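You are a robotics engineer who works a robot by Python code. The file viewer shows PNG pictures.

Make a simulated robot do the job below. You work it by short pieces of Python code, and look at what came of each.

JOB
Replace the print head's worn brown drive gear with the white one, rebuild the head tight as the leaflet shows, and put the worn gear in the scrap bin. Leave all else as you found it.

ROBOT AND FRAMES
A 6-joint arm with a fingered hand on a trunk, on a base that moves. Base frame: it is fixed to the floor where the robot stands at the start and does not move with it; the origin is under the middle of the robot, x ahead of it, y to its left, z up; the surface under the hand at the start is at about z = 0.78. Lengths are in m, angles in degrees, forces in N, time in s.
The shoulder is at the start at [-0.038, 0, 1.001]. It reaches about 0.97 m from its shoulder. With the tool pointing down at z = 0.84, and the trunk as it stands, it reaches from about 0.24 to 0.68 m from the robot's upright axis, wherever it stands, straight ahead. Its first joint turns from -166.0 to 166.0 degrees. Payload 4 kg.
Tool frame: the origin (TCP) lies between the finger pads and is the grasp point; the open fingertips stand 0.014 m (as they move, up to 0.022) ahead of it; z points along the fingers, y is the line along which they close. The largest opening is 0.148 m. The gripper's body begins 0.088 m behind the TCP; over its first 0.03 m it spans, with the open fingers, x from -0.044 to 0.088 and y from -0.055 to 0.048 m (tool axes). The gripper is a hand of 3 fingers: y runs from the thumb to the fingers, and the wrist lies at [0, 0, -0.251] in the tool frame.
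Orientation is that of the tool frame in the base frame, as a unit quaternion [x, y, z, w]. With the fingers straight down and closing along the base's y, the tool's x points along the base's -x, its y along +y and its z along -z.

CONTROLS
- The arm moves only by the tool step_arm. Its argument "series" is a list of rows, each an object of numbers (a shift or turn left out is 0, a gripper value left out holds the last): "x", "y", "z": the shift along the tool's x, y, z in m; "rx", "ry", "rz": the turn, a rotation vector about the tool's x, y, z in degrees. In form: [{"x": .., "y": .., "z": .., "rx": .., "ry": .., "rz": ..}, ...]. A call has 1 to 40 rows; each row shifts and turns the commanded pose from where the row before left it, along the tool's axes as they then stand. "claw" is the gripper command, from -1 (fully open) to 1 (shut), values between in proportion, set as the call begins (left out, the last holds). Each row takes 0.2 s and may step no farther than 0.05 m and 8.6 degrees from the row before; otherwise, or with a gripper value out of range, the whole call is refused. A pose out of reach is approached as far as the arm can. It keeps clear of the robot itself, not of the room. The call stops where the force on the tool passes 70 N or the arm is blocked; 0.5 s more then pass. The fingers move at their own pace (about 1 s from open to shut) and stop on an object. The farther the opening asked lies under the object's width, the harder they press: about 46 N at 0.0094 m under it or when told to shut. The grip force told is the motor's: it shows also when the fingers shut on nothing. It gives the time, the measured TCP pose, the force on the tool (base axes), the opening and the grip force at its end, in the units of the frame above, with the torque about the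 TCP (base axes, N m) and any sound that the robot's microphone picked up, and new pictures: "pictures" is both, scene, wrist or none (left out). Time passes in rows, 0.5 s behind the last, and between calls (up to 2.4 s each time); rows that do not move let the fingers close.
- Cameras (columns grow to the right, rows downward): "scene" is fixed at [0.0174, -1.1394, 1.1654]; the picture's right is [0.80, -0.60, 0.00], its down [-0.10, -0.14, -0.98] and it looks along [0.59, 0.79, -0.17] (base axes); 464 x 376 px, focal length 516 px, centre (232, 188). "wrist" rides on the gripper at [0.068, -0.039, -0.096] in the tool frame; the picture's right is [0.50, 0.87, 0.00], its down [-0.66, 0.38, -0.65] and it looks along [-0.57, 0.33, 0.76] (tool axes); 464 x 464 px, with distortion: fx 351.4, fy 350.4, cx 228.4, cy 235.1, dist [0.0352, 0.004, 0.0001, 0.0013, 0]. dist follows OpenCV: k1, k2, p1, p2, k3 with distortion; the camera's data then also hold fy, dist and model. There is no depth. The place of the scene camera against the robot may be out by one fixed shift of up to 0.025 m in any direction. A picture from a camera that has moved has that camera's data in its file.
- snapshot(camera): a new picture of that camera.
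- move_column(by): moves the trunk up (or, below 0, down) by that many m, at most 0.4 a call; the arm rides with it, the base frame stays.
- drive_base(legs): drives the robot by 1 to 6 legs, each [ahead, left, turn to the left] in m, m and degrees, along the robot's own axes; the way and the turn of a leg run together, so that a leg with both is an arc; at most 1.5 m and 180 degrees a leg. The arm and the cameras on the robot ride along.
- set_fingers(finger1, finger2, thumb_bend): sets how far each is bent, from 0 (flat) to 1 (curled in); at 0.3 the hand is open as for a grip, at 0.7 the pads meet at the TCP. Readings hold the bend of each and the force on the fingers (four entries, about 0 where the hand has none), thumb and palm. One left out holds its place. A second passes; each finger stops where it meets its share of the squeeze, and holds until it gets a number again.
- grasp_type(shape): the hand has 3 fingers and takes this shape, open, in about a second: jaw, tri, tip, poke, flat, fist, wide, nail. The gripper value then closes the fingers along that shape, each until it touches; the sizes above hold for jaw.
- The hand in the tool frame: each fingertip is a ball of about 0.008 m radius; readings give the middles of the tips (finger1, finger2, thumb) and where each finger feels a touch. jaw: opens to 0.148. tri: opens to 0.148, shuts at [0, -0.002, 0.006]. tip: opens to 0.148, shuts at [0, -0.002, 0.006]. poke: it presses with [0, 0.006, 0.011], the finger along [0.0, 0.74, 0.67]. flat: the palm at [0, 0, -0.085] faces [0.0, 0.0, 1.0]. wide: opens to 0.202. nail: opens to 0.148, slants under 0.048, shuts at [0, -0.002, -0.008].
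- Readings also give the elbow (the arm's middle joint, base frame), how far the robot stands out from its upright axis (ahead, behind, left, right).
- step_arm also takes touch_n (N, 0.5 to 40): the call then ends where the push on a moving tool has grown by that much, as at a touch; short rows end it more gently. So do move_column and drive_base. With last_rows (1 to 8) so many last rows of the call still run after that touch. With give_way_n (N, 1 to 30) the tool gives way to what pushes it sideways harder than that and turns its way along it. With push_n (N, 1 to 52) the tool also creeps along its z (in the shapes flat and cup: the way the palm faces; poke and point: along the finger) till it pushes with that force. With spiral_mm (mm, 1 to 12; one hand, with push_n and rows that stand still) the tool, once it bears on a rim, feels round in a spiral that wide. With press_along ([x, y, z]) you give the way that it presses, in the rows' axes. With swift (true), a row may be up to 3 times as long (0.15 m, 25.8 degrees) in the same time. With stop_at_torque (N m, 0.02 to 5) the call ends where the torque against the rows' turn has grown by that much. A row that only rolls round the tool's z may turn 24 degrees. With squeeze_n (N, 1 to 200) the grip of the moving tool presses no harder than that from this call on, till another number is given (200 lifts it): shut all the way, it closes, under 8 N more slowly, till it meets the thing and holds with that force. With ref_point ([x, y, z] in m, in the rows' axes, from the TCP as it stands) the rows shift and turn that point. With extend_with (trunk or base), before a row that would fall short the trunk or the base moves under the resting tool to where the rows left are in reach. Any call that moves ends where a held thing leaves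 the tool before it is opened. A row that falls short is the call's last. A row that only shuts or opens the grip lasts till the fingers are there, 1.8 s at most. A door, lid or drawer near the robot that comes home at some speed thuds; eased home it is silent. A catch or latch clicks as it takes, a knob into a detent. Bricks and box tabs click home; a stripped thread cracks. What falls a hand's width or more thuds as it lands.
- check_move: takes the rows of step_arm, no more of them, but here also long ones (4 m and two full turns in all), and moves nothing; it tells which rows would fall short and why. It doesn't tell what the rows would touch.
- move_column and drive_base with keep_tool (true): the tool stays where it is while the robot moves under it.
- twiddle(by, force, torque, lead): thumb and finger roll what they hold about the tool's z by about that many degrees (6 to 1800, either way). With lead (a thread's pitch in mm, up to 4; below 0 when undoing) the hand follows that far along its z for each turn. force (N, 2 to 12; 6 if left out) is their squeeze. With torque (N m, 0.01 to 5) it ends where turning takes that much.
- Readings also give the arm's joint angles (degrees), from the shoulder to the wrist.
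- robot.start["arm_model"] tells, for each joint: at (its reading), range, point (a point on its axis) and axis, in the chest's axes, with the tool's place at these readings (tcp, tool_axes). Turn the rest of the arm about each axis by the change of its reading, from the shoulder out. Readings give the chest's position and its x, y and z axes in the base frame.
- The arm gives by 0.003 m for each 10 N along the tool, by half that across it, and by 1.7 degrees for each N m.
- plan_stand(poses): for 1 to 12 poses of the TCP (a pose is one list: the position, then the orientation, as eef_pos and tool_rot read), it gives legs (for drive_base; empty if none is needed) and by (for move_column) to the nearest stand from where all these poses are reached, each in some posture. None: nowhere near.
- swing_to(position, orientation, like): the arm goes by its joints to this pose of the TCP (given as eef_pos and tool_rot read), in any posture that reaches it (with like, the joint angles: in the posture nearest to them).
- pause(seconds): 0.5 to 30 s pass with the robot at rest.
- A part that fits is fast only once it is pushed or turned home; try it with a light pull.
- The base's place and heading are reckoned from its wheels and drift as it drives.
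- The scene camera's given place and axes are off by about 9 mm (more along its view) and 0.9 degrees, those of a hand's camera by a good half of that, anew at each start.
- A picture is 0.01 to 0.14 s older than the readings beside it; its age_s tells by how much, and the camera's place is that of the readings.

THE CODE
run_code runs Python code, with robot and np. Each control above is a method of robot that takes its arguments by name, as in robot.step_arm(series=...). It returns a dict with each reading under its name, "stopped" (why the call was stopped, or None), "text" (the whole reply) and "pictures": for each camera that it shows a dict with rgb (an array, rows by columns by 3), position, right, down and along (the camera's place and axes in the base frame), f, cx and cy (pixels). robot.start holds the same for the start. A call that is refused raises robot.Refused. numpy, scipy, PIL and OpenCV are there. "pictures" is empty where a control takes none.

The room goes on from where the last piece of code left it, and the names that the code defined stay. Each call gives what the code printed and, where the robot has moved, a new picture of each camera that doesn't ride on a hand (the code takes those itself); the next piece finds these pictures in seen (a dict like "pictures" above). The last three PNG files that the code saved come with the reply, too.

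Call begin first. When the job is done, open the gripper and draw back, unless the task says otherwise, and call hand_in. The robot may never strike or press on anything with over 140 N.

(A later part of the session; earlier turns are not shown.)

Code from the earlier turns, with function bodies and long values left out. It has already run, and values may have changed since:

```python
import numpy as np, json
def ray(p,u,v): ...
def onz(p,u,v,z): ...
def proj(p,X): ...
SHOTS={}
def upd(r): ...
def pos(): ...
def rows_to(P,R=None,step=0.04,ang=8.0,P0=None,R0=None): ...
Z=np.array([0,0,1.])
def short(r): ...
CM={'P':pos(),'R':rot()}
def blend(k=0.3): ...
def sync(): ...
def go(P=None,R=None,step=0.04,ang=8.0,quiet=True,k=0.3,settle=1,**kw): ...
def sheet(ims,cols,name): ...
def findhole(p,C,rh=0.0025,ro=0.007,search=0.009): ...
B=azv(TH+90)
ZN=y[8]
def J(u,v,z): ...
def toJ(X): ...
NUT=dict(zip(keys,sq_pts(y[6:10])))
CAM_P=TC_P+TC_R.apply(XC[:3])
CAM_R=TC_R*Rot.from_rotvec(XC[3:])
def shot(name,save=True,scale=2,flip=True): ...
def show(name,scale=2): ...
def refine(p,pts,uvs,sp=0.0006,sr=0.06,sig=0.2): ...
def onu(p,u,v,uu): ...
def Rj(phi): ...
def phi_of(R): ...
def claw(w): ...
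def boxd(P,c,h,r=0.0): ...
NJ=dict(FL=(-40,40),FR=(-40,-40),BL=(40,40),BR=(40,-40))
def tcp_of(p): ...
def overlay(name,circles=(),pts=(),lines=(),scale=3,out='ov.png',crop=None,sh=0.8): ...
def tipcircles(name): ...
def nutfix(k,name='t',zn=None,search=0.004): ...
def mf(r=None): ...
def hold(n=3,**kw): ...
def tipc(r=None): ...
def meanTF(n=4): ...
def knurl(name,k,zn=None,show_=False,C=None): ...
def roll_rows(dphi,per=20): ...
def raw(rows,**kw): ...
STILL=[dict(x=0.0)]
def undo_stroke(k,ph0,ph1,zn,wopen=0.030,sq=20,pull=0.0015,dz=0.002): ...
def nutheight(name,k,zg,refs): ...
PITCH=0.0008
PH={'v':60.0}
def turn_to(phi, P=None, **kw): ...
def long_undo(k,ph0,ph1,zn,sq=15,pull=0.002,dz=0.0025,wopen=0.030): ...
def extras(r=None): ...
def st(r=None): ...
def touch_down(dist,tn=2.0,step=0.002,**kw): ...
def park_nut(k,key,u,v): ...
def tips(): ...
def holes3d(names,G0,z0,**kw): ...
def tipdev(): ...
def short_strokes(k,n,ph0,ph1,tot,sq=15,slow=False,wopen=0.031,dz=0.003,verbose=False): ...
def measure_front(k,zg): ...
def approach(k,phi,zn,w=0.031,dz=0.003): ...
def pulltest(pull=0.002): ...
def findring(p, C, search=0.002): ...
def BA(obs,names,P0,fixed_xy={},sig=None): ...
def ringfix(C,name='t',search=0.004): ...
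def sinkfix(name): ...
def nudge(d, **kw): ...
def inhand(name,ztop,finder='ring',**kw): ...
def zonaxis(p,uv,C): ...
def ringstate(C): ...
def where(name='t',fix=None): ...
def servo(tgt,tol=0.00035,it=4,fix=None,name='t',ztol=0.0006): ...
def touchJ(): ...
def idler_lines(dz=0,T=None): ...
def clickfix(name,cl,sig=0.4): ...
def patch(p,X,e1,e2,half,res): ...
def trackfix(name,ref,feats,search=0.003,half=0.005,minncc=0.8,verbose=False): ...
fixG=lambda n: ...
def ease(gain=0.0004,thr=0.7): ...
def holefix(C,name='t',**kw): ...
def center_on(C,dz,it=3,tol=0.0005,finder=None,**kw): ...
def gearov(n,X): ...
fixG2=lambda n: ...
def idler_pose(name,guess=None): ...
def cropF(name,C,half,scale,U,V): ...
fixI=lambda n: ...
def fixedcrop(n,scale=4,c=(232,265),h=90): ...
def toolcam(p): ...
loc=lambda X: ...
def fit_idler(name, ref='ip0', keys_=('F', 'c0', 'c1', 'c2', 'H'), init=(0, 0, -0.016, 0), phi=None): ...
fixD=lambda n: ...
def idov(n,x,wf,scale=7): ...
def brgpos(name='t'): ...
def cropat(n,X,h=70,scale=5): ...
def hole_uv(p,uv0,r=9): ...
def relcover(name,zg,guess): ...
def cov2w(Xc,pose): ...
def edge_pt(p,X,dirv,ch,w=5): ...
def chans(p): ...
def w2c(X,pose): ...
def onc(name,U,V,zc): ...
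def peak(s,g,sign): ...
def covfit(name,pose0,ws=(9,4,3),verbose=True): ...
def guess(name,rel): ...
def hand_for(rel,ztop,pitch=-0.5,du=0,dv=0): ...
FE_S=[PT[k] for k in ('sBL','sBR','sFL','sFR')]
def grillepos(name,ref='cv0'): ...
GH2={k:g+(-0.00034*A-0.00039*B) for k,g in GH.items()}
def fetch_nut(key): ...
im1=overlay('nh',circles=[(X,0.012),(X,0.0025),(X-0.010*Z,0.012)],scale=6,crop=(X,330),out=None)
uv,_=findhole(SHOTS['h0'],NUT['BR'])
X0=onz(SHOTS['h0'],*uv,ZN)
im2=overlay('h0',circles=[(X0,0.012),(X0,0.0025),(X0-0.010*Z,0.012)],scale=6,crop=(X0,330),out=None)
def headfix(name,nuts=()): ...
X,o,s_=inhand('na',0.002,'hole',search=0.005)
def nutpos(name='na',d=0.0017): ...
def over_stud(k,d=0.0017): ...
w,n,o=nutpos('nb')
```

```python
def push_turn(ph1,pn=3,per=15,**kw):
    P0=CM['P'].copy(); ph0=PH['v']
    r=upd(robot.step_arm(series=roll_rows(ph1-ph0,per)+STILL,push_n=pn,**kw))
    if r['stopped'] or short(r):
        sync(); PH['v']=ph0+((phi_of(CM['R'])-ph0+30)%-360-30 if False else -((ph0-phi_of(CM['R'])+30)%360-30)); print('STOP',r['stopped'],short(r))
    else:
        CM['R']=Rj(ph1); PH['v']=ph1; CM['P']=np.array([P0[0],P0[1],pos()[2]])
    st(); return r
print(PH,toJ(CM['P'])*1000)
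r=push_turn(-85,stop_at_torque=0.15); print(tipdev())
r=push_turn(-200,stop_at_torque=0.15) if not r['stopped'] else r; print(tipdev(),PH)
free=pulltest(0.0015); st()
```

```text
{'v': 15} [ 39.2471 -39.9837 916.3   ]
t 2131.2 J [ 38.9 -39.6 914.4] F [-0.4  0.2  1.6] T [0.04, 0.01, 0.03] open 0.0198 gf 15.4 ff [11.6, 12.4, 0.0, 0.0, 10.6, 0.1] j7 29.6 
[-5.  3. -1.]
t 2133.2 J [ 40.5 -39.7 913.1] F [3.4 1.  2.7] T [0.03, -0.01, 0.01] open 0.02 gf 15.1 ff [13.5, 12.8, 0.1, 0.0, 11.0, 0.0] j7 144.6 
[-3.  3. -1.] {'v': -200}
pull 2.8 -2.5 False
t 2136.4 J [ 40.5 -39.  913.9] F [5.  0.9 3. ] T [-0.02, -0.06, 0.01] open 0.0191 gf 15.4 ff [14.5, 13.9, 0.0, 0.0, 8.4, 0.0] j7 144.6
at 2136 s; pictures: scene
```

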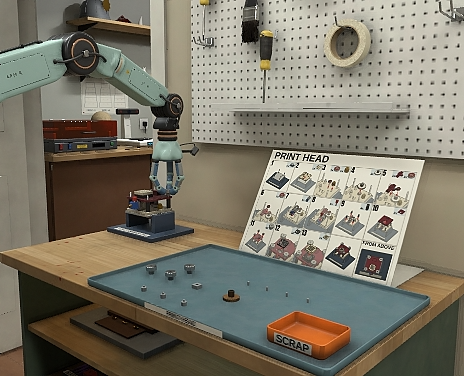

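```python
TOT={'BR':215}
def zn_of(k): return ZN+max(0,PITCH*(1440-TOT[k])/360)
def regrip(k,ph0,sq=15,dz=0.0027,wopen=0.031,lift=True):
    c=np.array(NJ[k])/1000; zn=zn_of(k)
    raw(STILL*2,claw=claw(wopen))
    if lift:
        go(J(c[0],c[1],max(zn+0.018,0.932)),settle=0,k=0.15)
        turn_to(ph0,J(c[0],c[1],max(zn+0.018,0.932)))
    else: PH['v']=ph0
    go(J(c[0],c[1],zn+dz),Rj(ph0),step=0.008,settle=1)
    e=nutfix(k,zn=zn)
    raw(STILL*2,claw=1,squeeze_n=sq)
    return e
def turn_tight(k,ph1,per=15,tq=0.15):
    ph0=PH['v']; rows=roll_rows(ph1-ph0,per); rows=[dict(w,z=PITCH*w['rz']/360) for w in rows]
    P0=CM['P'].copy()
    r=raw(rows+STILL*2,stop_at_torque=tq)
    if r['stopped'] or short(r):
        ph1=ph0-((ph0-phi_of(CM['R'])+30)%360-30); CM['P']=np.array([P0[0],P0[1],CM['P'][2]]); CM['R']=Rj(ph1)
    PH['v']=ph1; TOT[k]+=ph0-ph1
    print(f"{k} phi {ph1:.0f} tot {TOT[k]:.0f} Tz {r['wrist_torque'][2]:.2f} F {mf(r).round(1)} open {r['opening']} dev {tipdev()}")
    return r
for i in range(3):
    e=regrip('BR',75); print('e',None if e is None else (e*1000).round(1))
    r=turn_tight('BR',-205)
    if r['stopped']: break
```

```text
e [-0.3  0.3  2.6]
BR phi -205 tot 495 Tz 0.00 F [-0.9  0.3 -0.7] open 0.019 dev [-0. -3.  2.]
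e [-0.3  0.5  4.4]
BR phi -205 tot 775 Tz 0.03 F [ 1.6 -2.4  0. ] open 0.0198 dev [ 0. -6.  2.]
e [0.4 0.7 4.2]
BR phi -205 tot 1055 Tz 0.02 F [1. 2. 0.] open 0.0203 dev [-6. -0.  0.]
at 2174 s; pictures: scene
```

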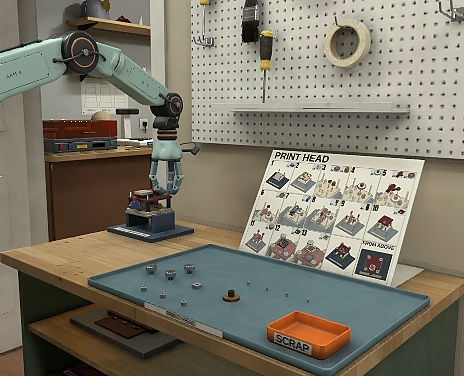

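```python
def leave(k):
    c=np.array(NJ[k])/1000
    raw(STILL*2,claw=claw(0.031)); go(J(c[0],c[1],0.945),step=0.012,k=0.1,settle=0)
def overview(ks,name='m',phi=0,sh=True):
    turn_to(phi,CM['P']*[1,1,0]+[0,0,0.96]); go(J(-0.02,0.0,0.963),Rj(phi),claw=-1,settle=4); p=shot(name,save=False)
    P_=[];U=[]
    for g,X in GH2.items():
        uv,s_=findhole(p,X,rh=0.002,ro=0.0036,search=0.003)
        if uv is not None: P_.append(X);U.append(uv)
    q,s_=refine(p,P_,U); SHOTS[name]=q; out={}
    for kk in ks:
        C=NUT[kk].copy(); C[2]=zn_of(kk)
        uv,_=findhole(q,C,search=0.005)
        if uv is None: continue
        o,d=ray(q,*uv); h=d[:2]/np.linalg.norm(d[:2]); z_=o[2]+d[2]*((C-o)[:2]@h)/np.linalg.norm(d[:2])
        out[kk]=(round(1000*(z_-ZN),2),'expect',round(1000*(zn_of(kk)-ZN),2),(toJ(onz(q,*uv,z_))*1000)[:2].round(1).tolist())
    if sh: show(name)
    print(len(P_),out); return out
leave('BR'); overview(['BR'])
```

```text
4 {'BR': (np.float64(0.44), 'expect', np.float64(0.86), [39.8, -40.8])}
at 2181 s; pictures: scene, m.png
```

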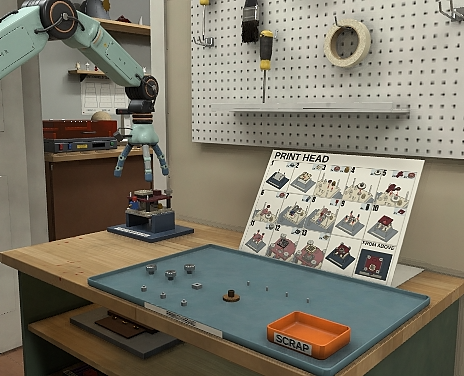

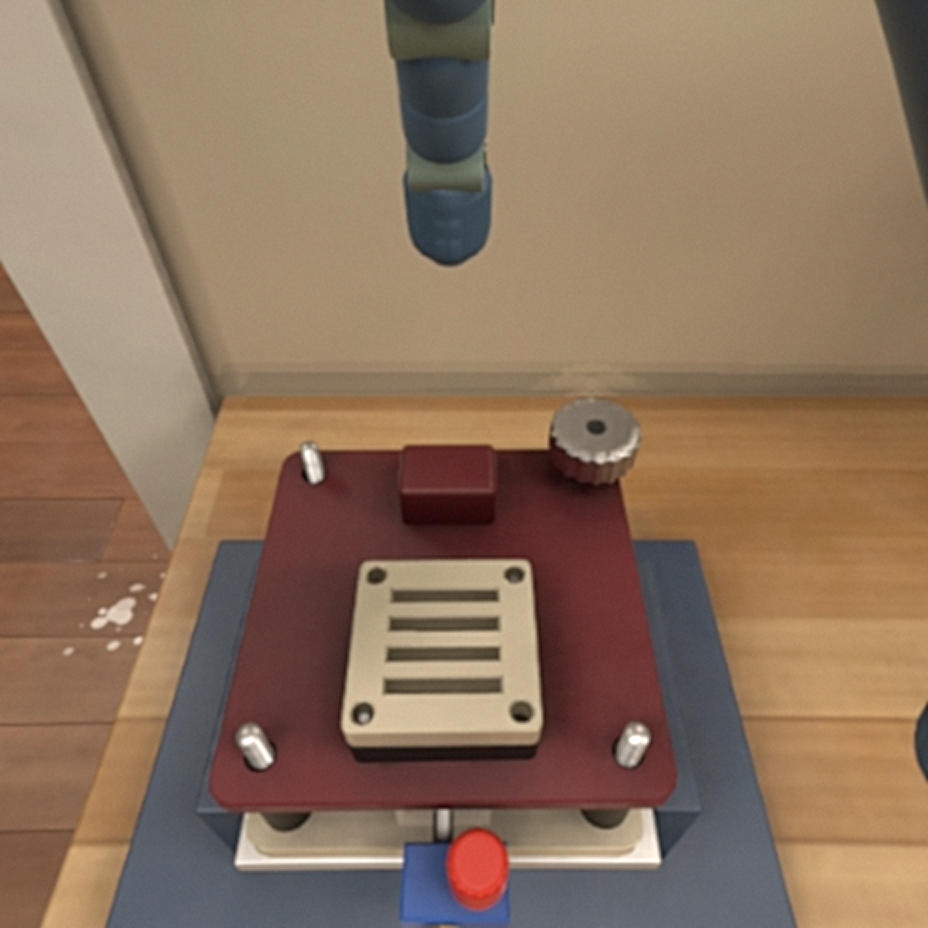

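```python
o=fetch_nut('n2')
def to_stud(k,phi):
    c=np.array(NJ[k])/1000
    go(CM['P']*[1,1,0]+[0,0,0.87],step=0.02,settle=0); go(J(-0.08,-0.18,0.968),settle=0); go(J(c[0],c[1],0.968)); turn_to(phi)
    go(J(c[0],c[1],0.944),step=0.01)
    shot('na',save=False); n=headfix('na'); X,o,s_=inhand('na',0.002,'hole',search=0.005); print(n,toJ(X)*1000,o*1000)
    overlay('na',circles=[(X,0.012)]+[(g,0.002) for g in GH2.values()],pts=FE_S,scale=3)
to_stud('BL',-20)
```

```text
centered [ 0.17 -0.1   0.41] 2
touch_down: no touch t 2190.7 J [-199.4 -379.8  803.7] F [-0.  -0.2  0.5] T [-0.01, -0.03, -0.02] open 0.0333 gf 0.1 ff [0.1, 0.0, 0.0, 0.0, 0.1, 0.0] j7 -79.2 
centered [-0.21 -0.3   0.33] 0
t 2192.8 J [-199.5 -379.8  803.7] F [-0.  -0.1  0.1] T [0.0, -0.01, -0.01] open 0.0195 gf 14.8 ff [14.1, 12.2, 0.0, 0.0, 14.6, 0.0] j7 -79.2 
tips r [18.1 15.1 16.6] ang [ 33. 152. -89.] z [6.6 5.3 5.8] ff [14.1, 12.2, 0.0, 0.0, 14.6, 0.0] bend [0.65, 0.66, 0.65]
in hand [0.2 1.2 3. ] 0.86851835
t 2194.3 J [-199.4 -380.3  828.9] F [-0.3  0.1 -0.1] T [0.0, -0.02, 0.0] open 0.0198 gf 14.7 ff [15.1, 12.0, 0.0, 0.0, 15.6, 0.1] j7 -78.9 
2 [ 38.637   39.227  943.0709] [1.014  0.1052 2.0001]
at 2201 s; pictures: scene, ov.png
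```

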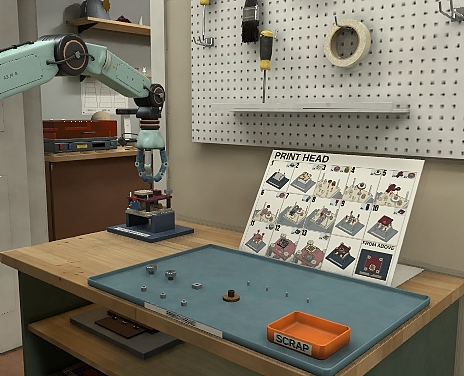

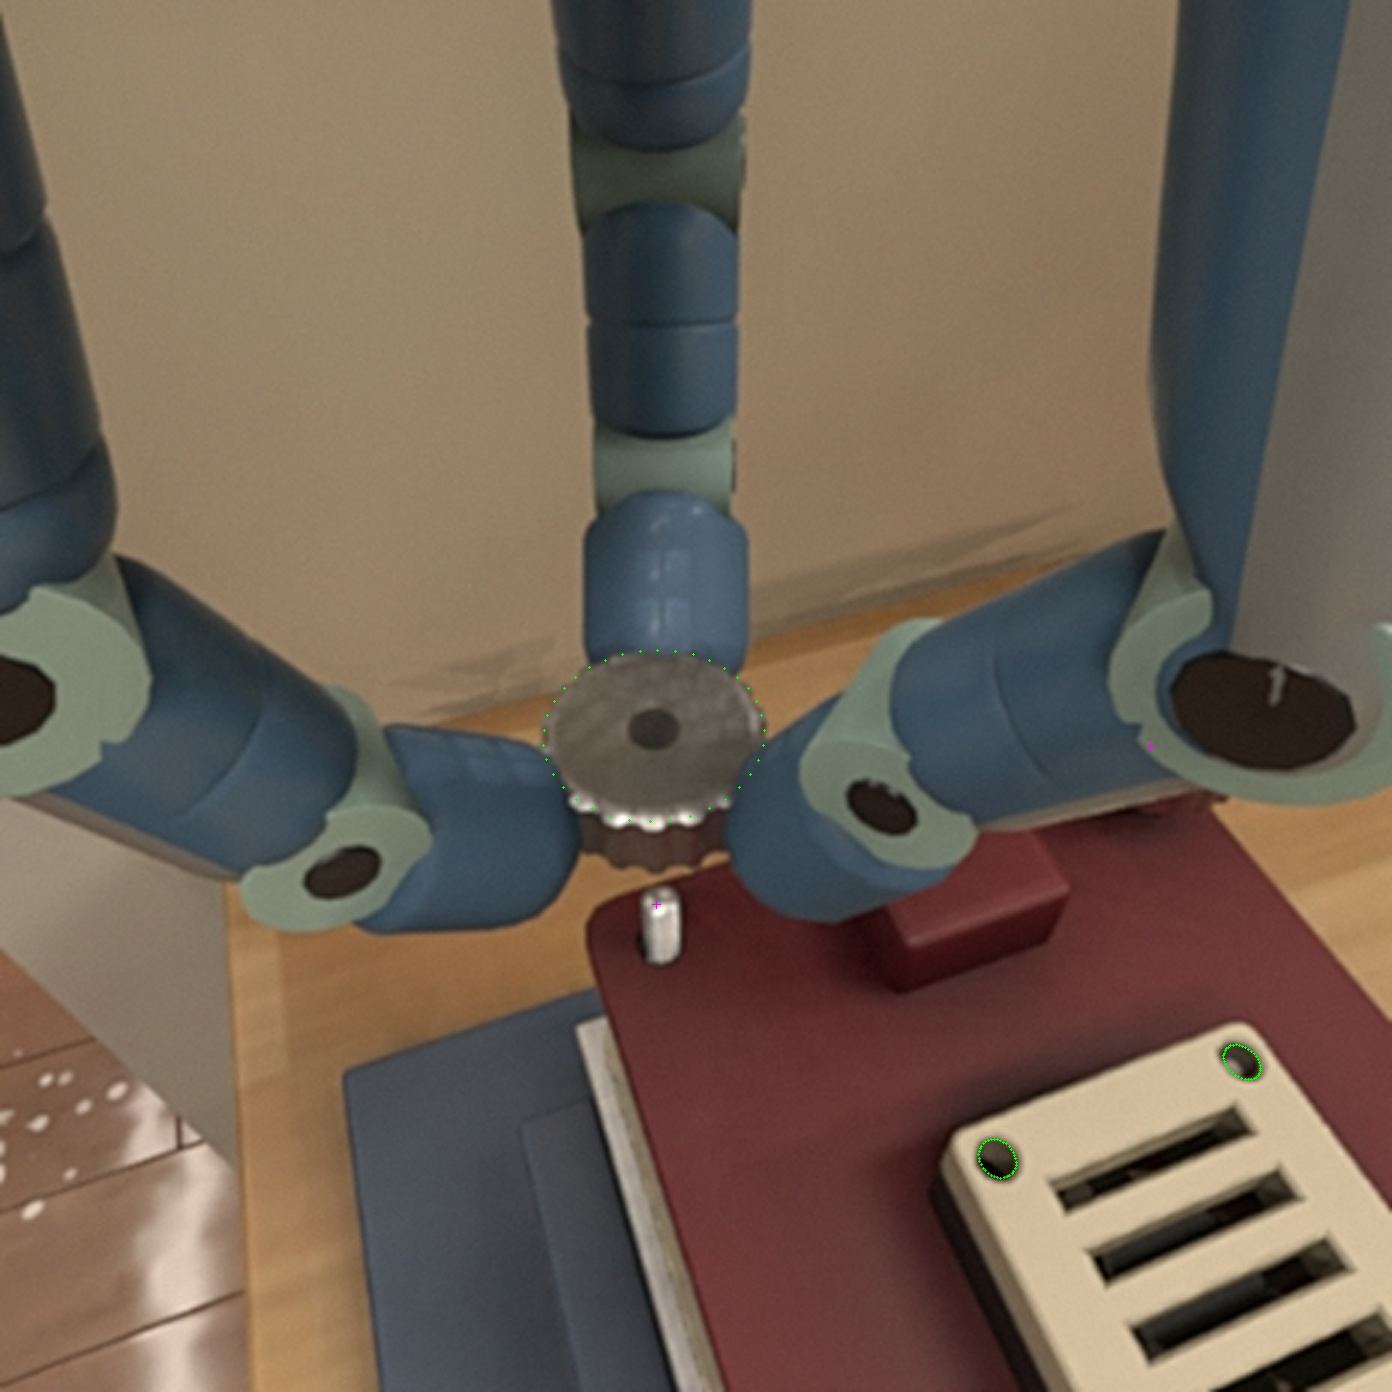

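```python
GH2={k:g+0.0005*B for k,g in GH2.items()}
over_stud('BL',d=0.002)
r=touch_down(0.016,tn=2.5,step=0.001); raw(STILL*3); st()
w,n,o=nutpos('nb',0.002); print((w*1000).round(2),n,o*1000); show('nb')
def start_thread(k,ph1):
    c=np.array(NJ[k])/1000; ph0=PH['v']
    go(J(c[0],c[1],CM['P'][2])*0.5+CM['P']*0.5,k=0)
    r=push_turn(ph1,pn=2.5,stop_at_torque=0.15); print(tipdev(),PH); TOT[k]=ph0-PH['v']
    return pulltest(0.0018)
if w[2]<0.9165: start_thread('BL',-190)
```

```text
over [ 40.29  40.11 926.82] 2 [0.99 0.34 2.  ] 5
t 2206.8 J [ 41.   38.9 928.8] F [ 0.1 -0.  -0.4] T [0.04, 0.0, 0.01] open 0.0196 gf 15.1 ff [15.1, 10.1, 0.1, 0.0, 15.9, 0.0] j7 -28.9 
touch_down: stopped in row 14: the force on the tool changed b t 2210.0 J [ 40.7  39.1 916.5] F [-0.7 -0.8  0. ] T [-0.05, -0.03, 0.0] open 0.0195 gf 15.3 ff [14.9, 9.9, 0.0, 0.0, 16.1, 0.1] j7 -28.9 
t 2211.1 J [ 40.7  39.1 916.5] F [-0.5 -0.3 -0.6] T [-0.02, 0.0, -0.01] open 0.0195 gf 14.9 ff [15.1, 9.9, 0.0, 0.1, 16.3, 0.0] j7 -28.9 
[ 40.17  39.93 914.47] 1 [0.9265 0.3012 1.998 ]
t 2214.8 J [ 40.4  40.4 916. ] F [-3.7  0.2  3.1] T [-0.01, 0.01, 0.05] open 0.0186 gf 14.7 ff [14.6, 13.4, 0.0, 0.1, 13.7, 0.1] j7 141.6 
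[1. 2. 2.] {'v': -190}
pull 2.2 -3.3 False
at 2218 s; pictures: scene, nb.png
```

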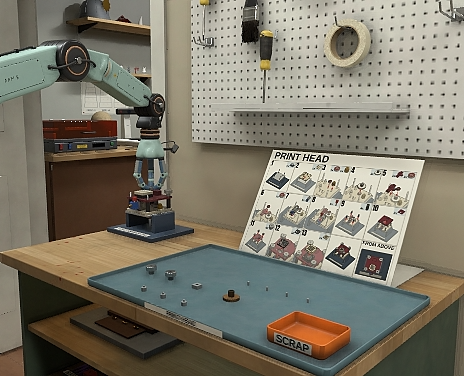

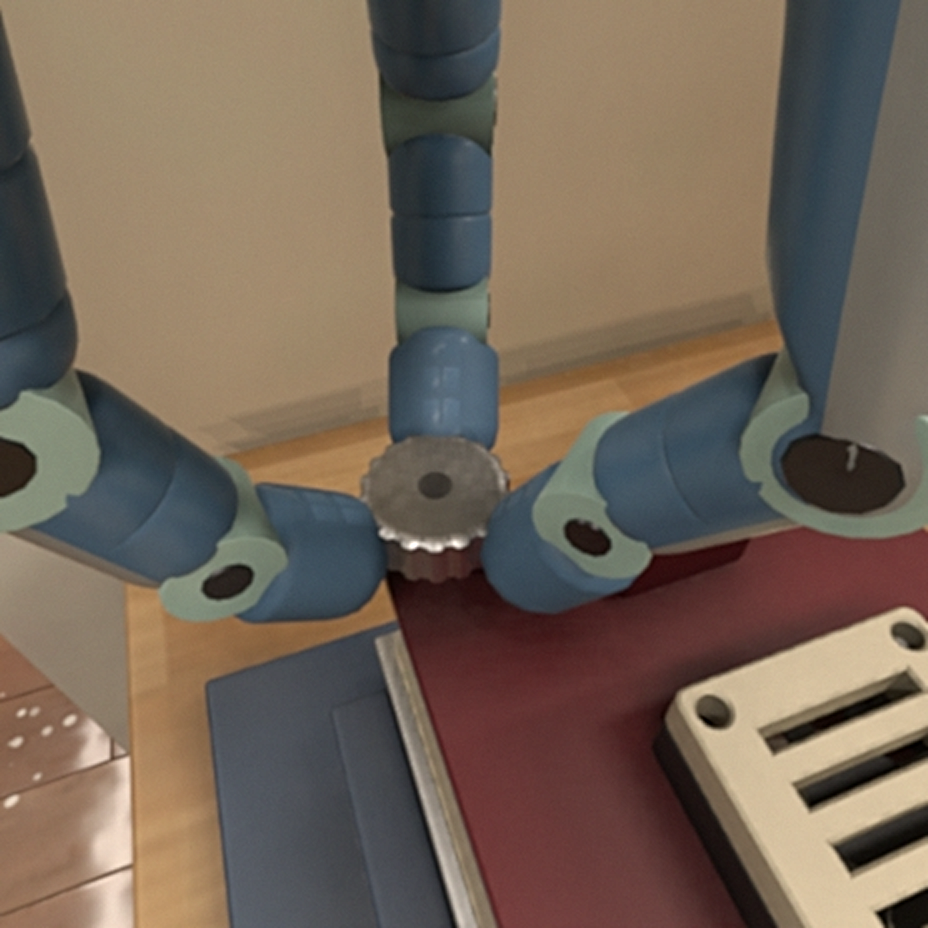

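```python
for i in range(3):
    e=regrip('BL',100); print('e',None if e is None else (e*1000).round(1))
    r=turn_tight('BL',-190)
    if r['stopped']: break
if not r['stopped']:
    leave('BL'); overview(['BR','BL'])
```

```text
e [-0.   1.2  1.1]
BL phi -190 tot 460 Tz 0.05 F [-3.6 -0.7 -0.4] open 0.0198 dev [0. 2. 1.]
e [0.4 0.4 2.6]
BL phi -190 tot 750 Tz 0.06 F [-0.7 -0.   0.1] open 0.021 dev [1. 1. 1.]
e [-0.   0.2  4.2]
BL phi -190 tot 1040 Tz -0.02 F [-1.5 -0.7  0. ] open 0.0219 dev [-0. -2.  3.]
4 {'BR': (np.float64(0.8), 'expect', np.float64(0.86), [40.0, -39.8]), 'BL': (np.float64(0.85), 'expect', np.float64(0.89), [39.9, 40.2])}
at 2261 s; pictures: scene, m.png
```

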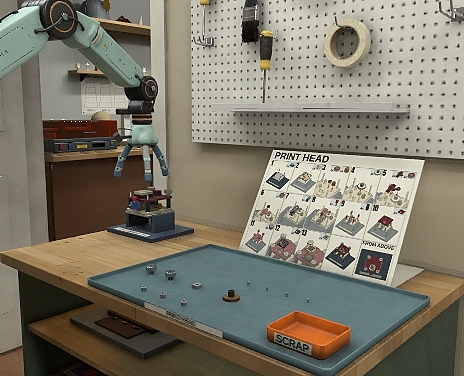

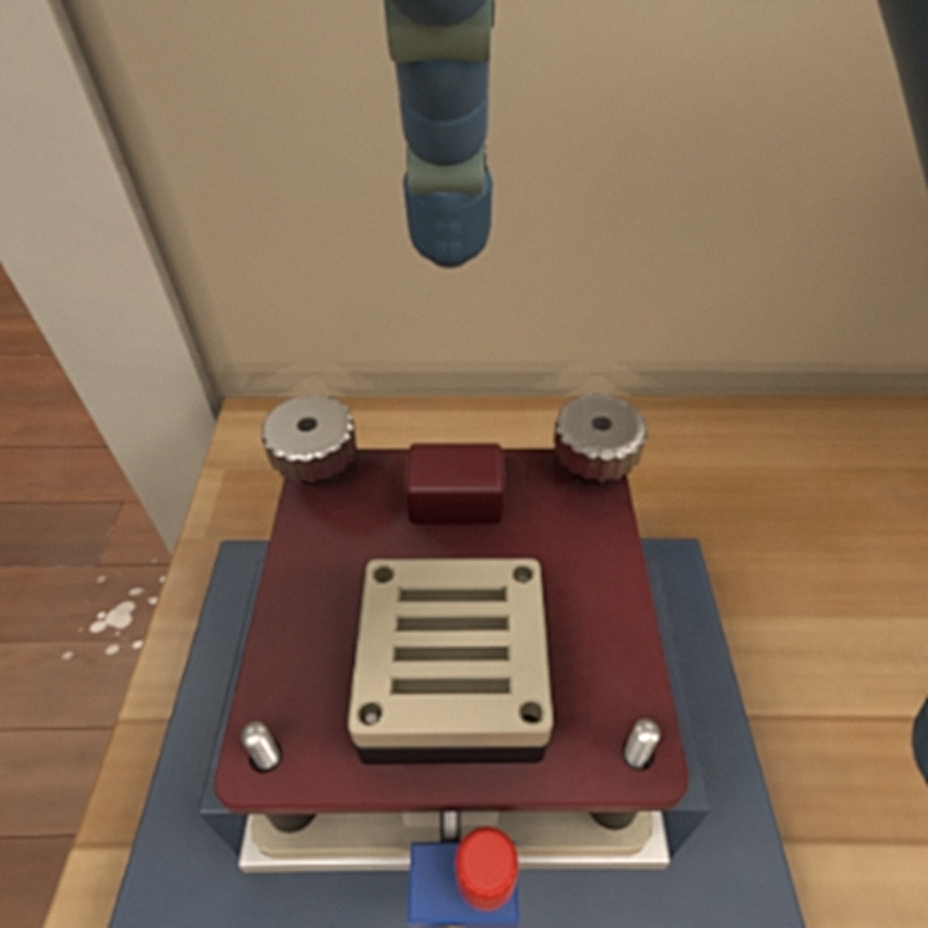

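```python
o=fetch_nut('n3'); to_stud('FR',21)
```

```text
centered [-0.45  0.05  0.29] 2
touch_down: no touch t 2271.1 J [-260.2 -318.2  805.9] F [-0.5  0.5  0.1] T [-0.04, 0.01, -0.03] open 0.0326 gf 0.1 ff [0.1, 0.0, 0.0, 0.0, 0.0, 0.1] j7 -81.3 
centered [ 0.33  0.07 -0.09] 1
t 2273.9 J [-259.2 -318.2  803.3] F [-0.  -0.   0.1] T [0.0, -0.04, 0.0] open 0.0205 gf 10.3 ff [10.0, 8.5, 0.0, 0.1, 9.7, 0.1] j7 -81.2 
tips r [18.8 17.  16.7] ang [ 34. 150. -90.] z [4.8 5.  5.9] ff [10.0, 8.5, 0.0, 0.1, 9.7, 0.1] bend [0.64, 0.65, 0.65]
in hand [-0.25  2.81  3.  ] 0.924454
t 2275.5 J [-259.9 -317.7  828. ] F [-0.3 -0.8 -1. ] T [0.0, 0.0, 0.0] open 0.0205 gf 10.2 ff [9.8, 7.7, 0.0, 0.0, 9.9, 0.0] j7 -80.0 
1 [-39.6963 -38.8438 941.7206] [0.349  1.5526 1.9927]
at 2282 s; pictures: scene, ov.png
```

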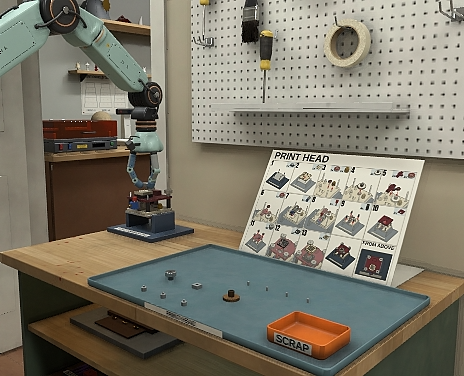

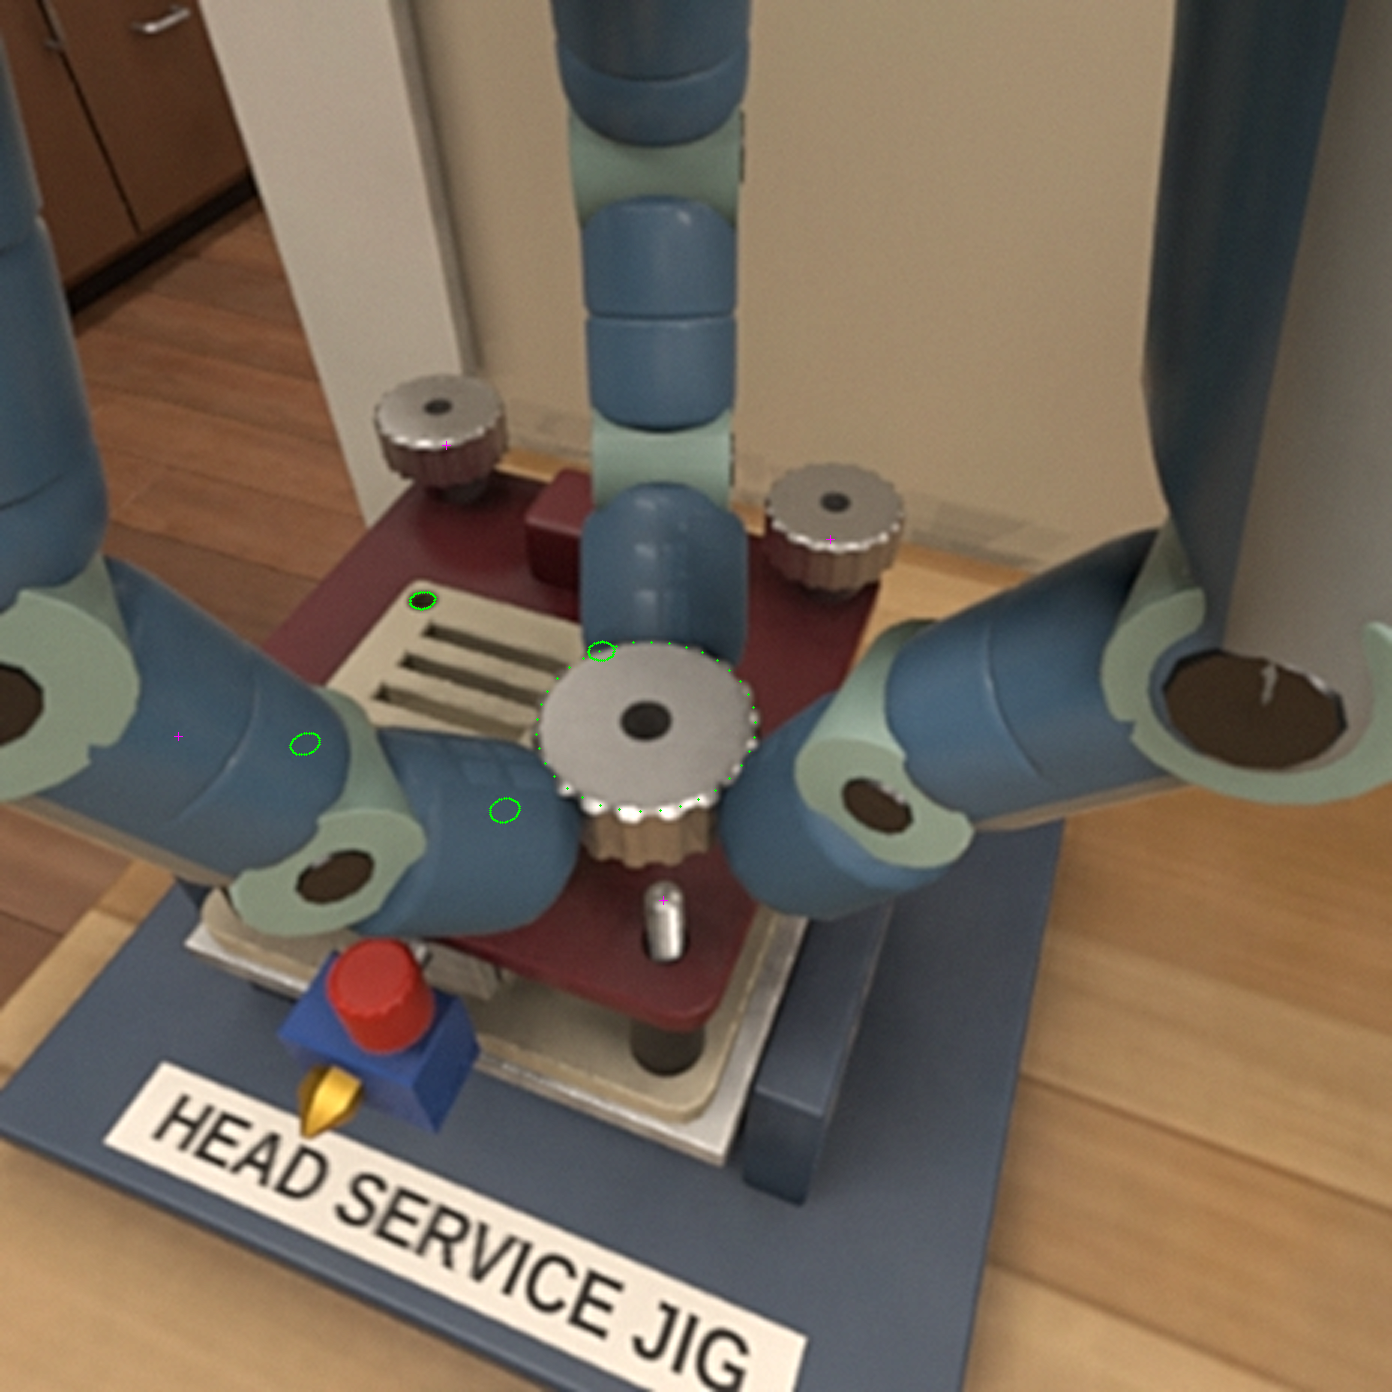

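```python
def headfix(name):
    p=SHOTS[name];P_=[];U=[]
    for g,X in GH2.items():
        uv0=proj(p,X)[0]
        if uv0.min()<15 or uv0.max()>449: continue
        uv,s_=findhole(p,X,rh=0.002,ro=0.0036,search=0.0025)
        if uv is not None and s_>0.3: P_.append(X);U.append(uv)
    for k in TOT:
        X=NUT[k].copy(); X[2]=zn_of(k); uv0=proj(p,X)[0]
        if uv0.min()<25 or uv0.max()>439: continue
        uv,s_=findhole(p,X,search=0.003)
        if uv is not None and s_>0.3: P_.append(X);U.append(uv)
    if P_: SHOTS[name],s_=refine(p,P_,U)
    return len(P_)
over_stud('FR',d=0.002)
overlay('na',circles=[(g,0.002) for g in GH2.values()],pts=FE_S+[NUT[k]+(zn_of(k)-ZN)*Z for k in TOT],scale=3)
r=touch_down(0.016,tn=2.5,step=0.001); raw(STILL*3); st(); tips()
w,n,o=nutpos('nb',0.002); print((w*1000).round(2),n,o*1000); show('nb')
```

```text
over [-39.82 -40.45 927.32] 3 [0.   1.77 1.99] 5
t 2286.8 J [-40.3 -43.1 929.4] F [-0.2  0.2 -0.5] T [-0.01, 0.02, -0.02] open 0.0195 gf 10.6 ff [11.6, 7.2, 0.0, 0.1, 11.5, 0.0] j7 -75.8 
touch_down: stopped in row 15: the force on the tool changed b t 2290.3 J [-39.1 -42.4 915. ] F [ 1.9  0.6 -2. ] T [-0.01, -0.02, 0.0] open 0.0199 gf 12.8 ff [13.0, 9.6, 0.0, 0.0, 14.2, 0.1] j7 -75.7 
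t 2291.4 J [-39.1 -42.4 915. ] F [ 1.   0.3 -1.8] T [0.01, 0.03, 0.01] open 0.0199 gf 15.0 ff [14.1, 10.8, 0.1, 0.1, 15.0, 0.1] j7 -75.7 
tips r [17.6 17.5 16.3] ang [ 30. 149. -93.] z [5.1 5.1 6.1] ff [14.1, 10.8, 0.1, 0.1, 15.0, 0.1] bend [0.65, 0.65, 0.65]
[-38.71 -39.34 913.36] 5 [-0.0937  2.1308  1.992 ]
at 2291 s; pictures: scene, ov.png, nb.png
```

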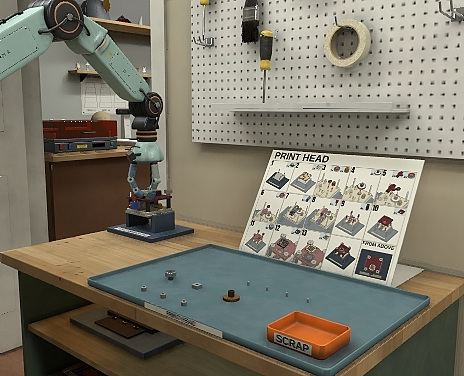

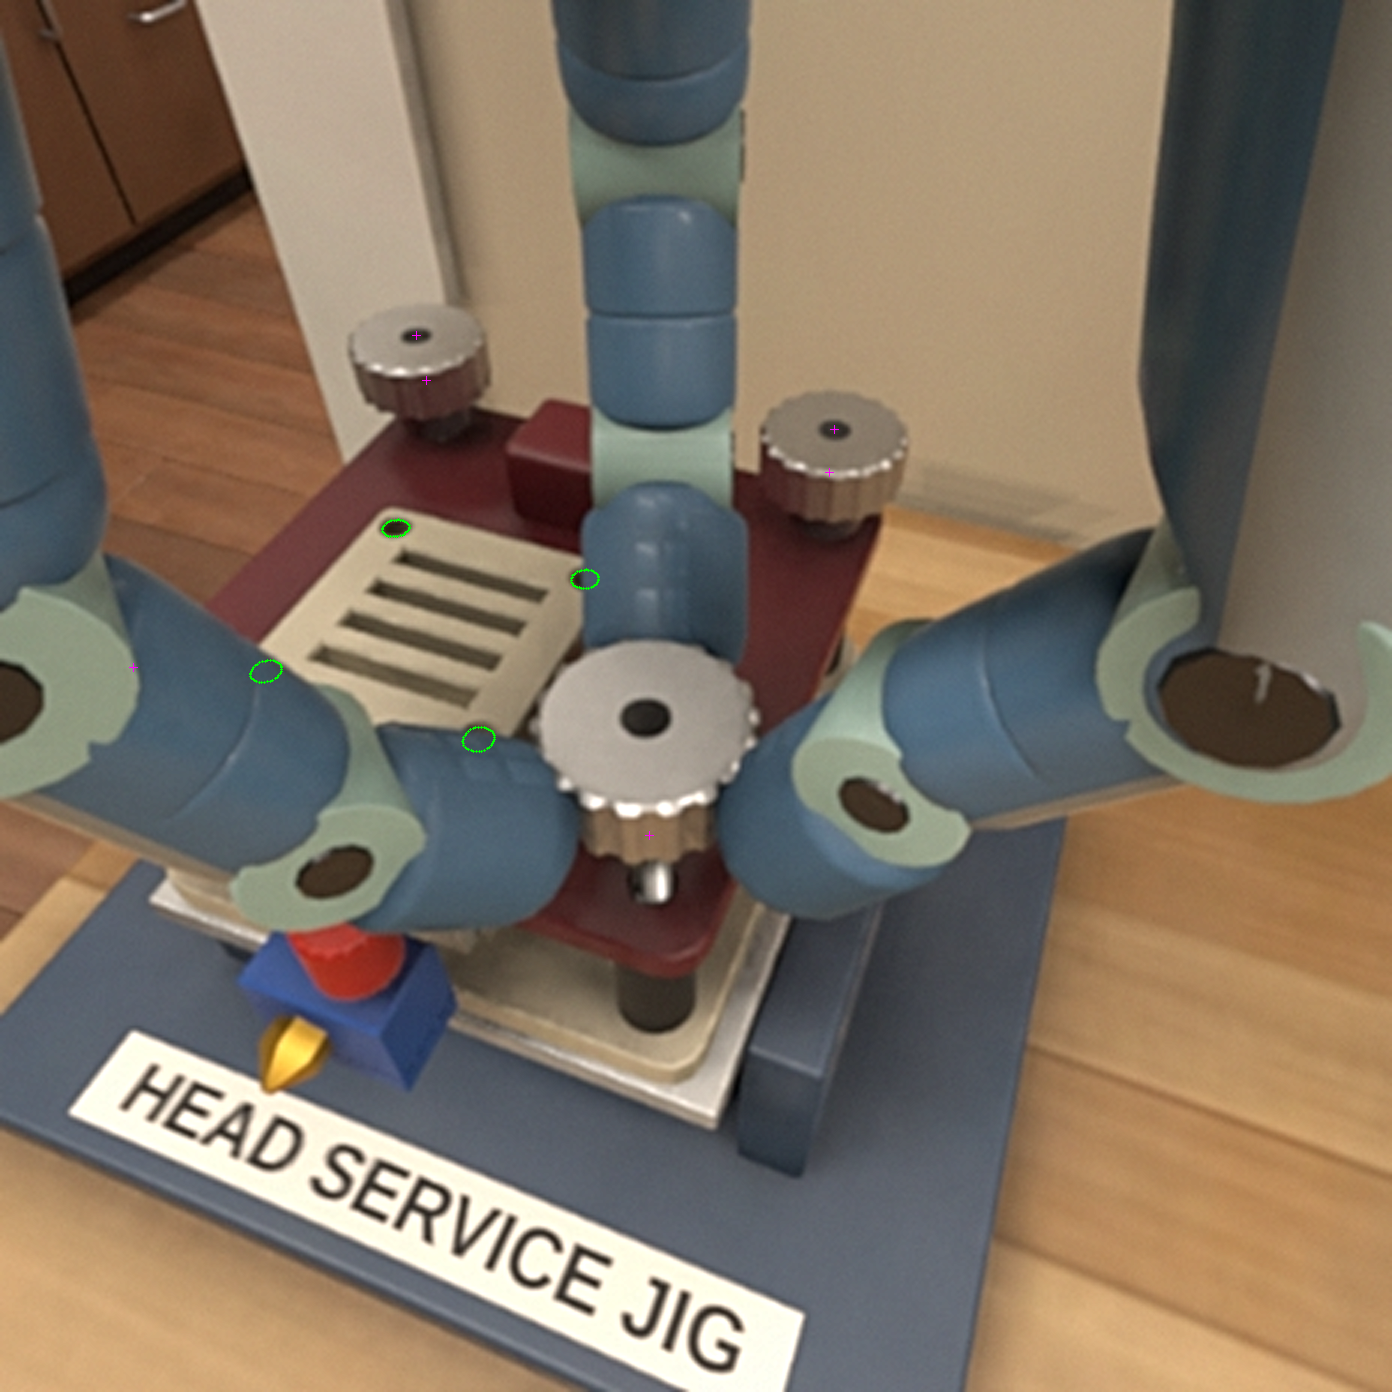

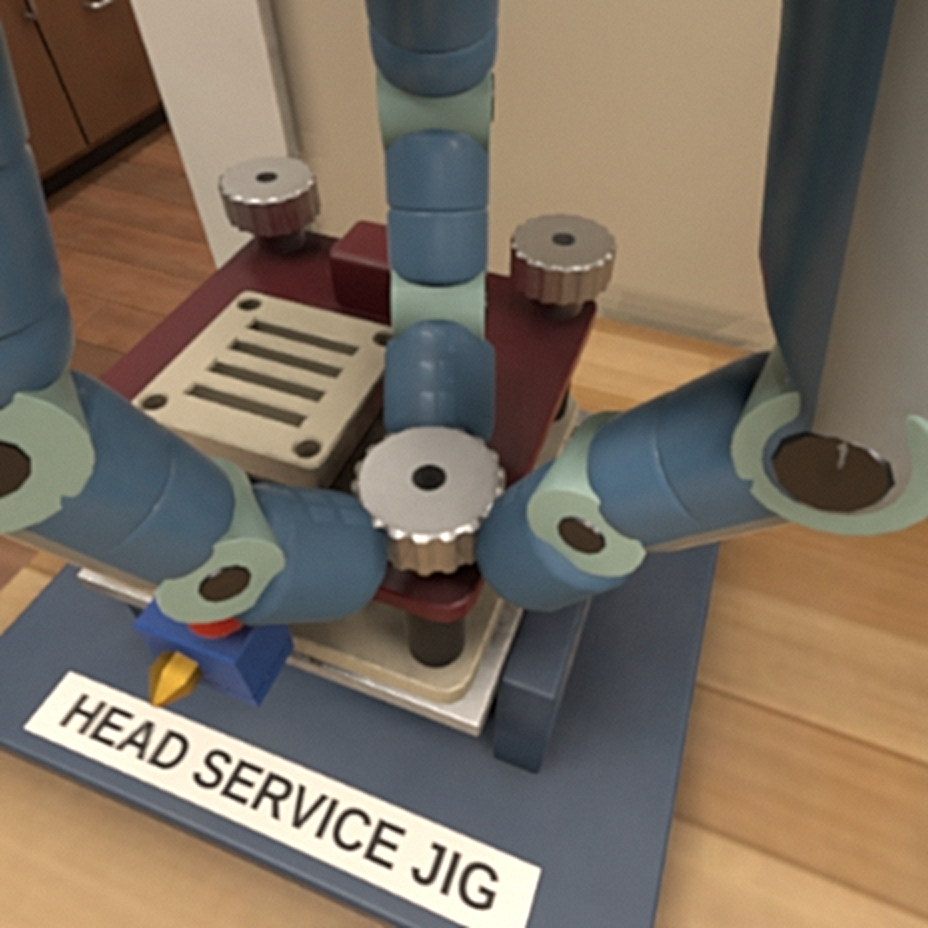

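```python
r=push_turn(4,pn=2.5,per=6); print(tipdev()); TOT['FR']=14
print(pulltest(0.0018))
def short_tight(k,n,ph0,ph1,sq=15,slow=False,wopen=0.031,dz=0.003,verbose=False,down=0.0002,eff=0.85,tstop=0.09,off=(0,0)):
    c=np.array(NJ[k])/1000+off; log=[]
    for i in range(n):
        zn=zn_of(k)
        rows=STILL*2+rows_to(J(c[0],c[1],zn+dz),Rj(ph0),0.01,8.5,CM['P'],CM['R'])
        r=raw(rows,claw=claw(wopen)); blend(0.15); PH['v']=ph0
        if r['stopped'] or short(r): raise RuntimeError('stop')
        if 'heard' in r: print('HEARD',r['heard']); return False
        f_open=max(r['finger forces']); d0=tipdev()
        if f_open>1.0 or np.abs(d0).max()>9: print('open fingers not free',r['finger forces'],d0,r.get('touch')); return False
        rr=roll_rows(ph1-ph0,6 if slow else 11); rr=[dict(w,z=down/len(rr)) for w in rr]
        r=raw(STILL*(4 if slow else 2)+rr,claw=1,squeeze_n=sq)
        if r['stopped'] or short(r): raise RuntimeError('stop')
        TOT[k]+=(ph0-ph1)*eff; PH['v']=ph1
        log.append((r['wrist_torque'][2],round(float(np.linalg.norm(r['ft_force'])),1)))
        if verbose: print(d0,tipdev(),log[-1],r['finger forces'],mf(r).round(1))
        if 'heard' in r: print('HEARD',r['heard']); return False
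        if log[-1][1]>12: print('check!',log[-1]); return False
        if len(log)>=3 and np.mean([l[0] for l in log[-3:]])>tstop: print('torque rising'); break
    if not verbose: print('Tz',[l[0] for l in log],'Fmax',max([l[1] for l in log]+[0]))
    print(k,'tot',round(TOT[k])); return True
short_tight('FR',5,21,4,verbose=True,down=0.0007); print(pulltest(0.0018)); shot('t')
```

```text
t 2292.7 J [-40.1 -41.8 914.3] F [0.6 1.3 2.7] T [-0.02, 0.03, 0.0] open 0.0202 gf 15.9 ff [14.8, 11.4, 0.0, 0.0, 15.2, 0.1] j7 -58.7 
[ 3.  3. -3.]
pull 2.8 -2.8 False
False
[-0.  0. -2.] [-2. -0. -1.] (0.07, 0.6) [9.7, 9.1, 0.1, 0.0, 8.6, 0.0] [-0.3  0.5 -0.3]
[0. 2. 3.] [-3. -3. -1.] (0.04, 0.7) [9.2, 9.8, 0.1, 0.0, 8.8, 0.0] [-0.   0.3 -0.6]
[-2. -1. -1.] [-1.  1.  0.] (0.0, 2.6) [13.7, 12.9, 0.0, 0.0, 11.9, 0.0] [ 2.4  1.  -0.6]
[ 0.  0. -2.] [ 1. -1. -2.] (0.03, 1.0) [11.3, 10.1, 0.0, 0.1, 9.9, 0.1] [-0.8  0.5  0.2]
[0. 3. 1.] [ 1. -1.  0.] (0.0, 0.7) [12.4, 11.5, 0.0, 0.0, 12.8, 0.0] [-0.1 -0.5  0.5]
FR tot 86
pull 0.1 -3.5 False
False
at 2319 s; pictures: scene, t.png
```

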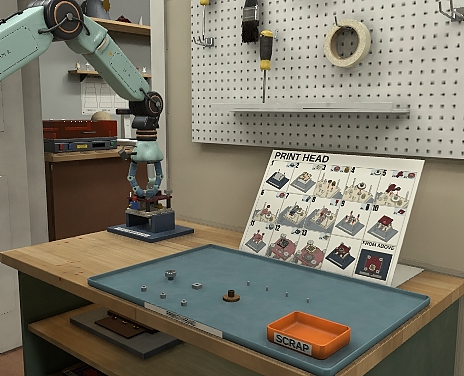

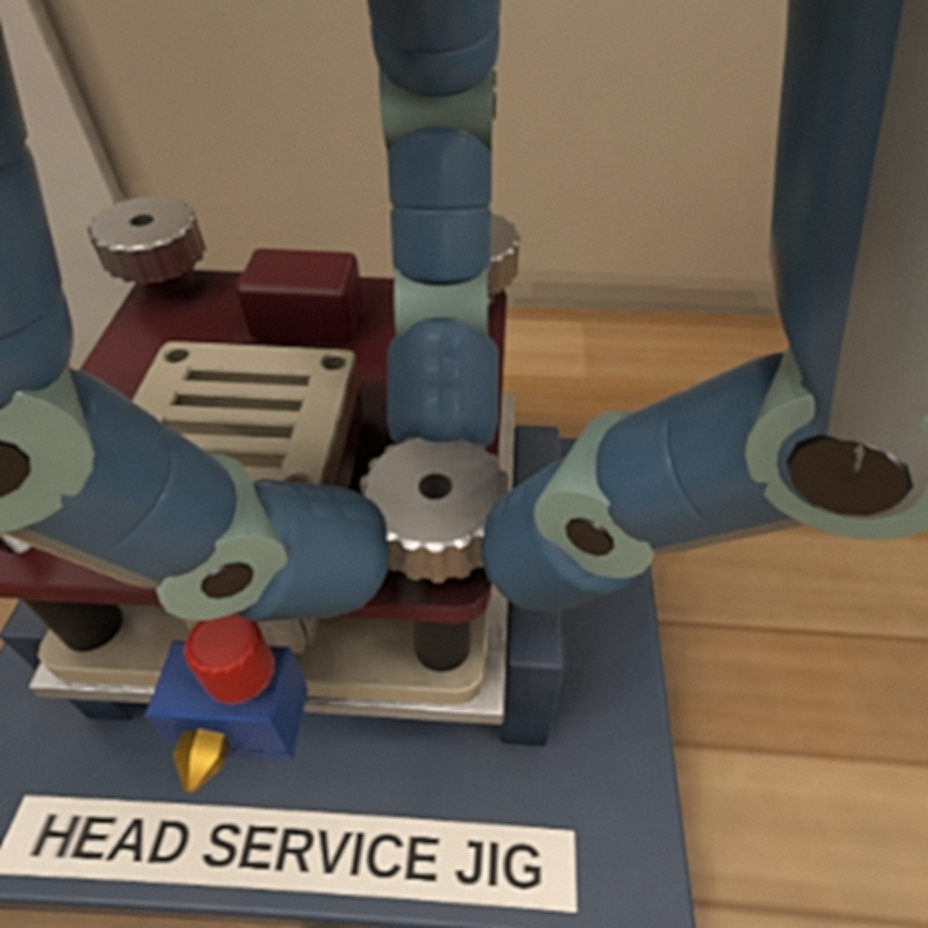

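```python
ok=short_tight('FR',35,21,4)
if ok: leave('FR'); overview(['BR','BL','FR'])
```

```text
Tz [0.04, 0.04, 0.02, 0.02, 0.01, 0.06, 0.04, 0.02, 0.03, 0.06, 0.04, 0.01, 0.01, 0.05, 0.04, 0.03, 0.04, 0.05, 0.01, 0.01, 0.04, 0.01, -0.02, 0.05, 0.03, 0.0, -0.02, 0.01, 0.03, 0.02, -0.01, 0.04, 0.05, 0.01, 0.03] Fmax 4.0
FR tot 592
4 {'BR': (np.float64(0.81), 'expect', np.float64(0.86), [40.0, -39.9]), 'BL': (np.float64(1.07), 'expect', np.float64(0.89), [39.9, 40.2]), 'FR': (np.float64(1.91), 'expect', np.float64(1.88), [-39.9, -39.8])}
at 2453 s; pictures: scene, m.png
```

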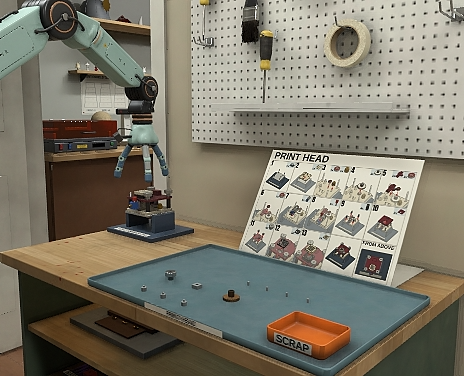

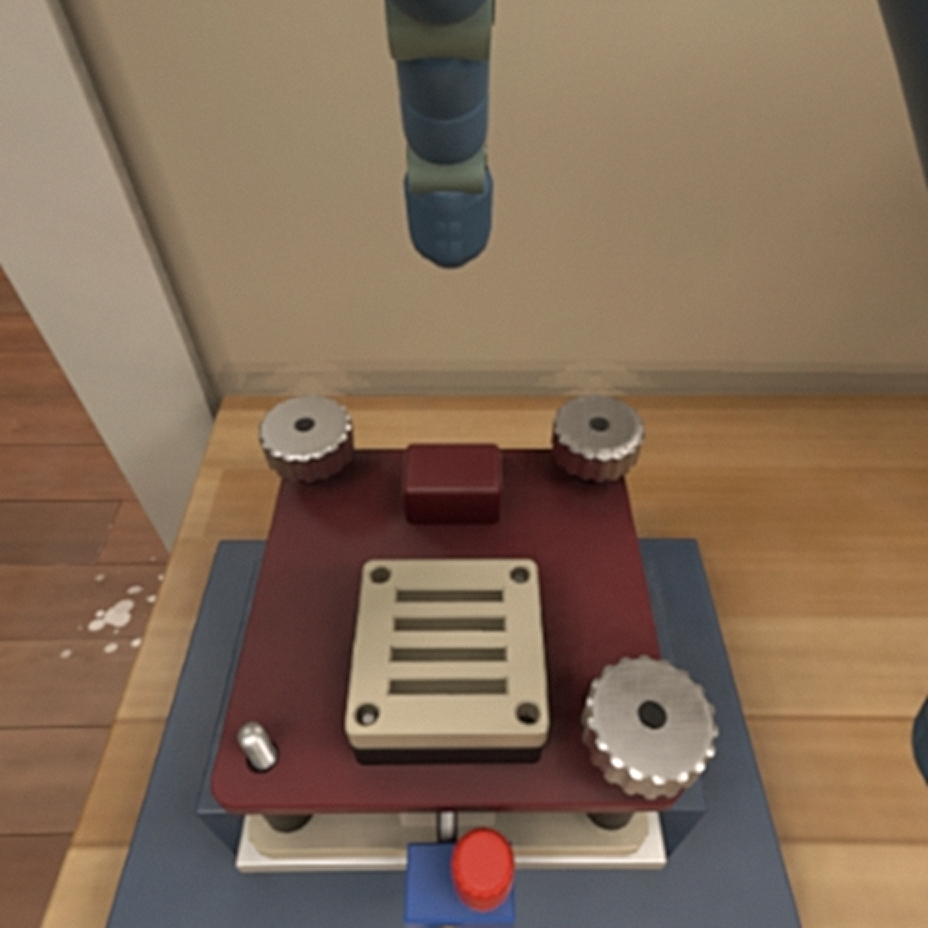

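```python
approach('FR',21,zn_of('FR'))
ok=short_tight('FR',38,21,4)
if ok: leave('FR'); overview(['BR','BL','FR'],sh=False)
```

```text
above [-0.3  0.6 19.7]
Tz [0.0, 0.01, 0.0, 0.04, 0.03, -0.01, 0.0, 0.02, 0.03, 0.01, 0.03, 0.05, 0.01, 0.0, 0.02, 0.03, 0.02, 0.04, 0.01, 0.03, 0.01, -0.02, 0.06, 0.03, 0.01, 0.04, -0.01, 0.03, 0.07, 0.02, 0.01, 0.02, 0.01, 0.01, 0.0, 0.03, 0.03, 0.04] Fmax 3.5
FR tot 1141
4 {'BR': (np.float64(0.86), 'expect', np.float64(0.86), [40.0, -39.8]), 'BL': (np.float64(0.95), 'expect', np.float64(0.89), [39.9, 40.2]), 'FR': (np.float64(0.71), 'expect', np.float64(0.66), [-39.9, -39.8])}
at 2605 s; pictures: scene
```

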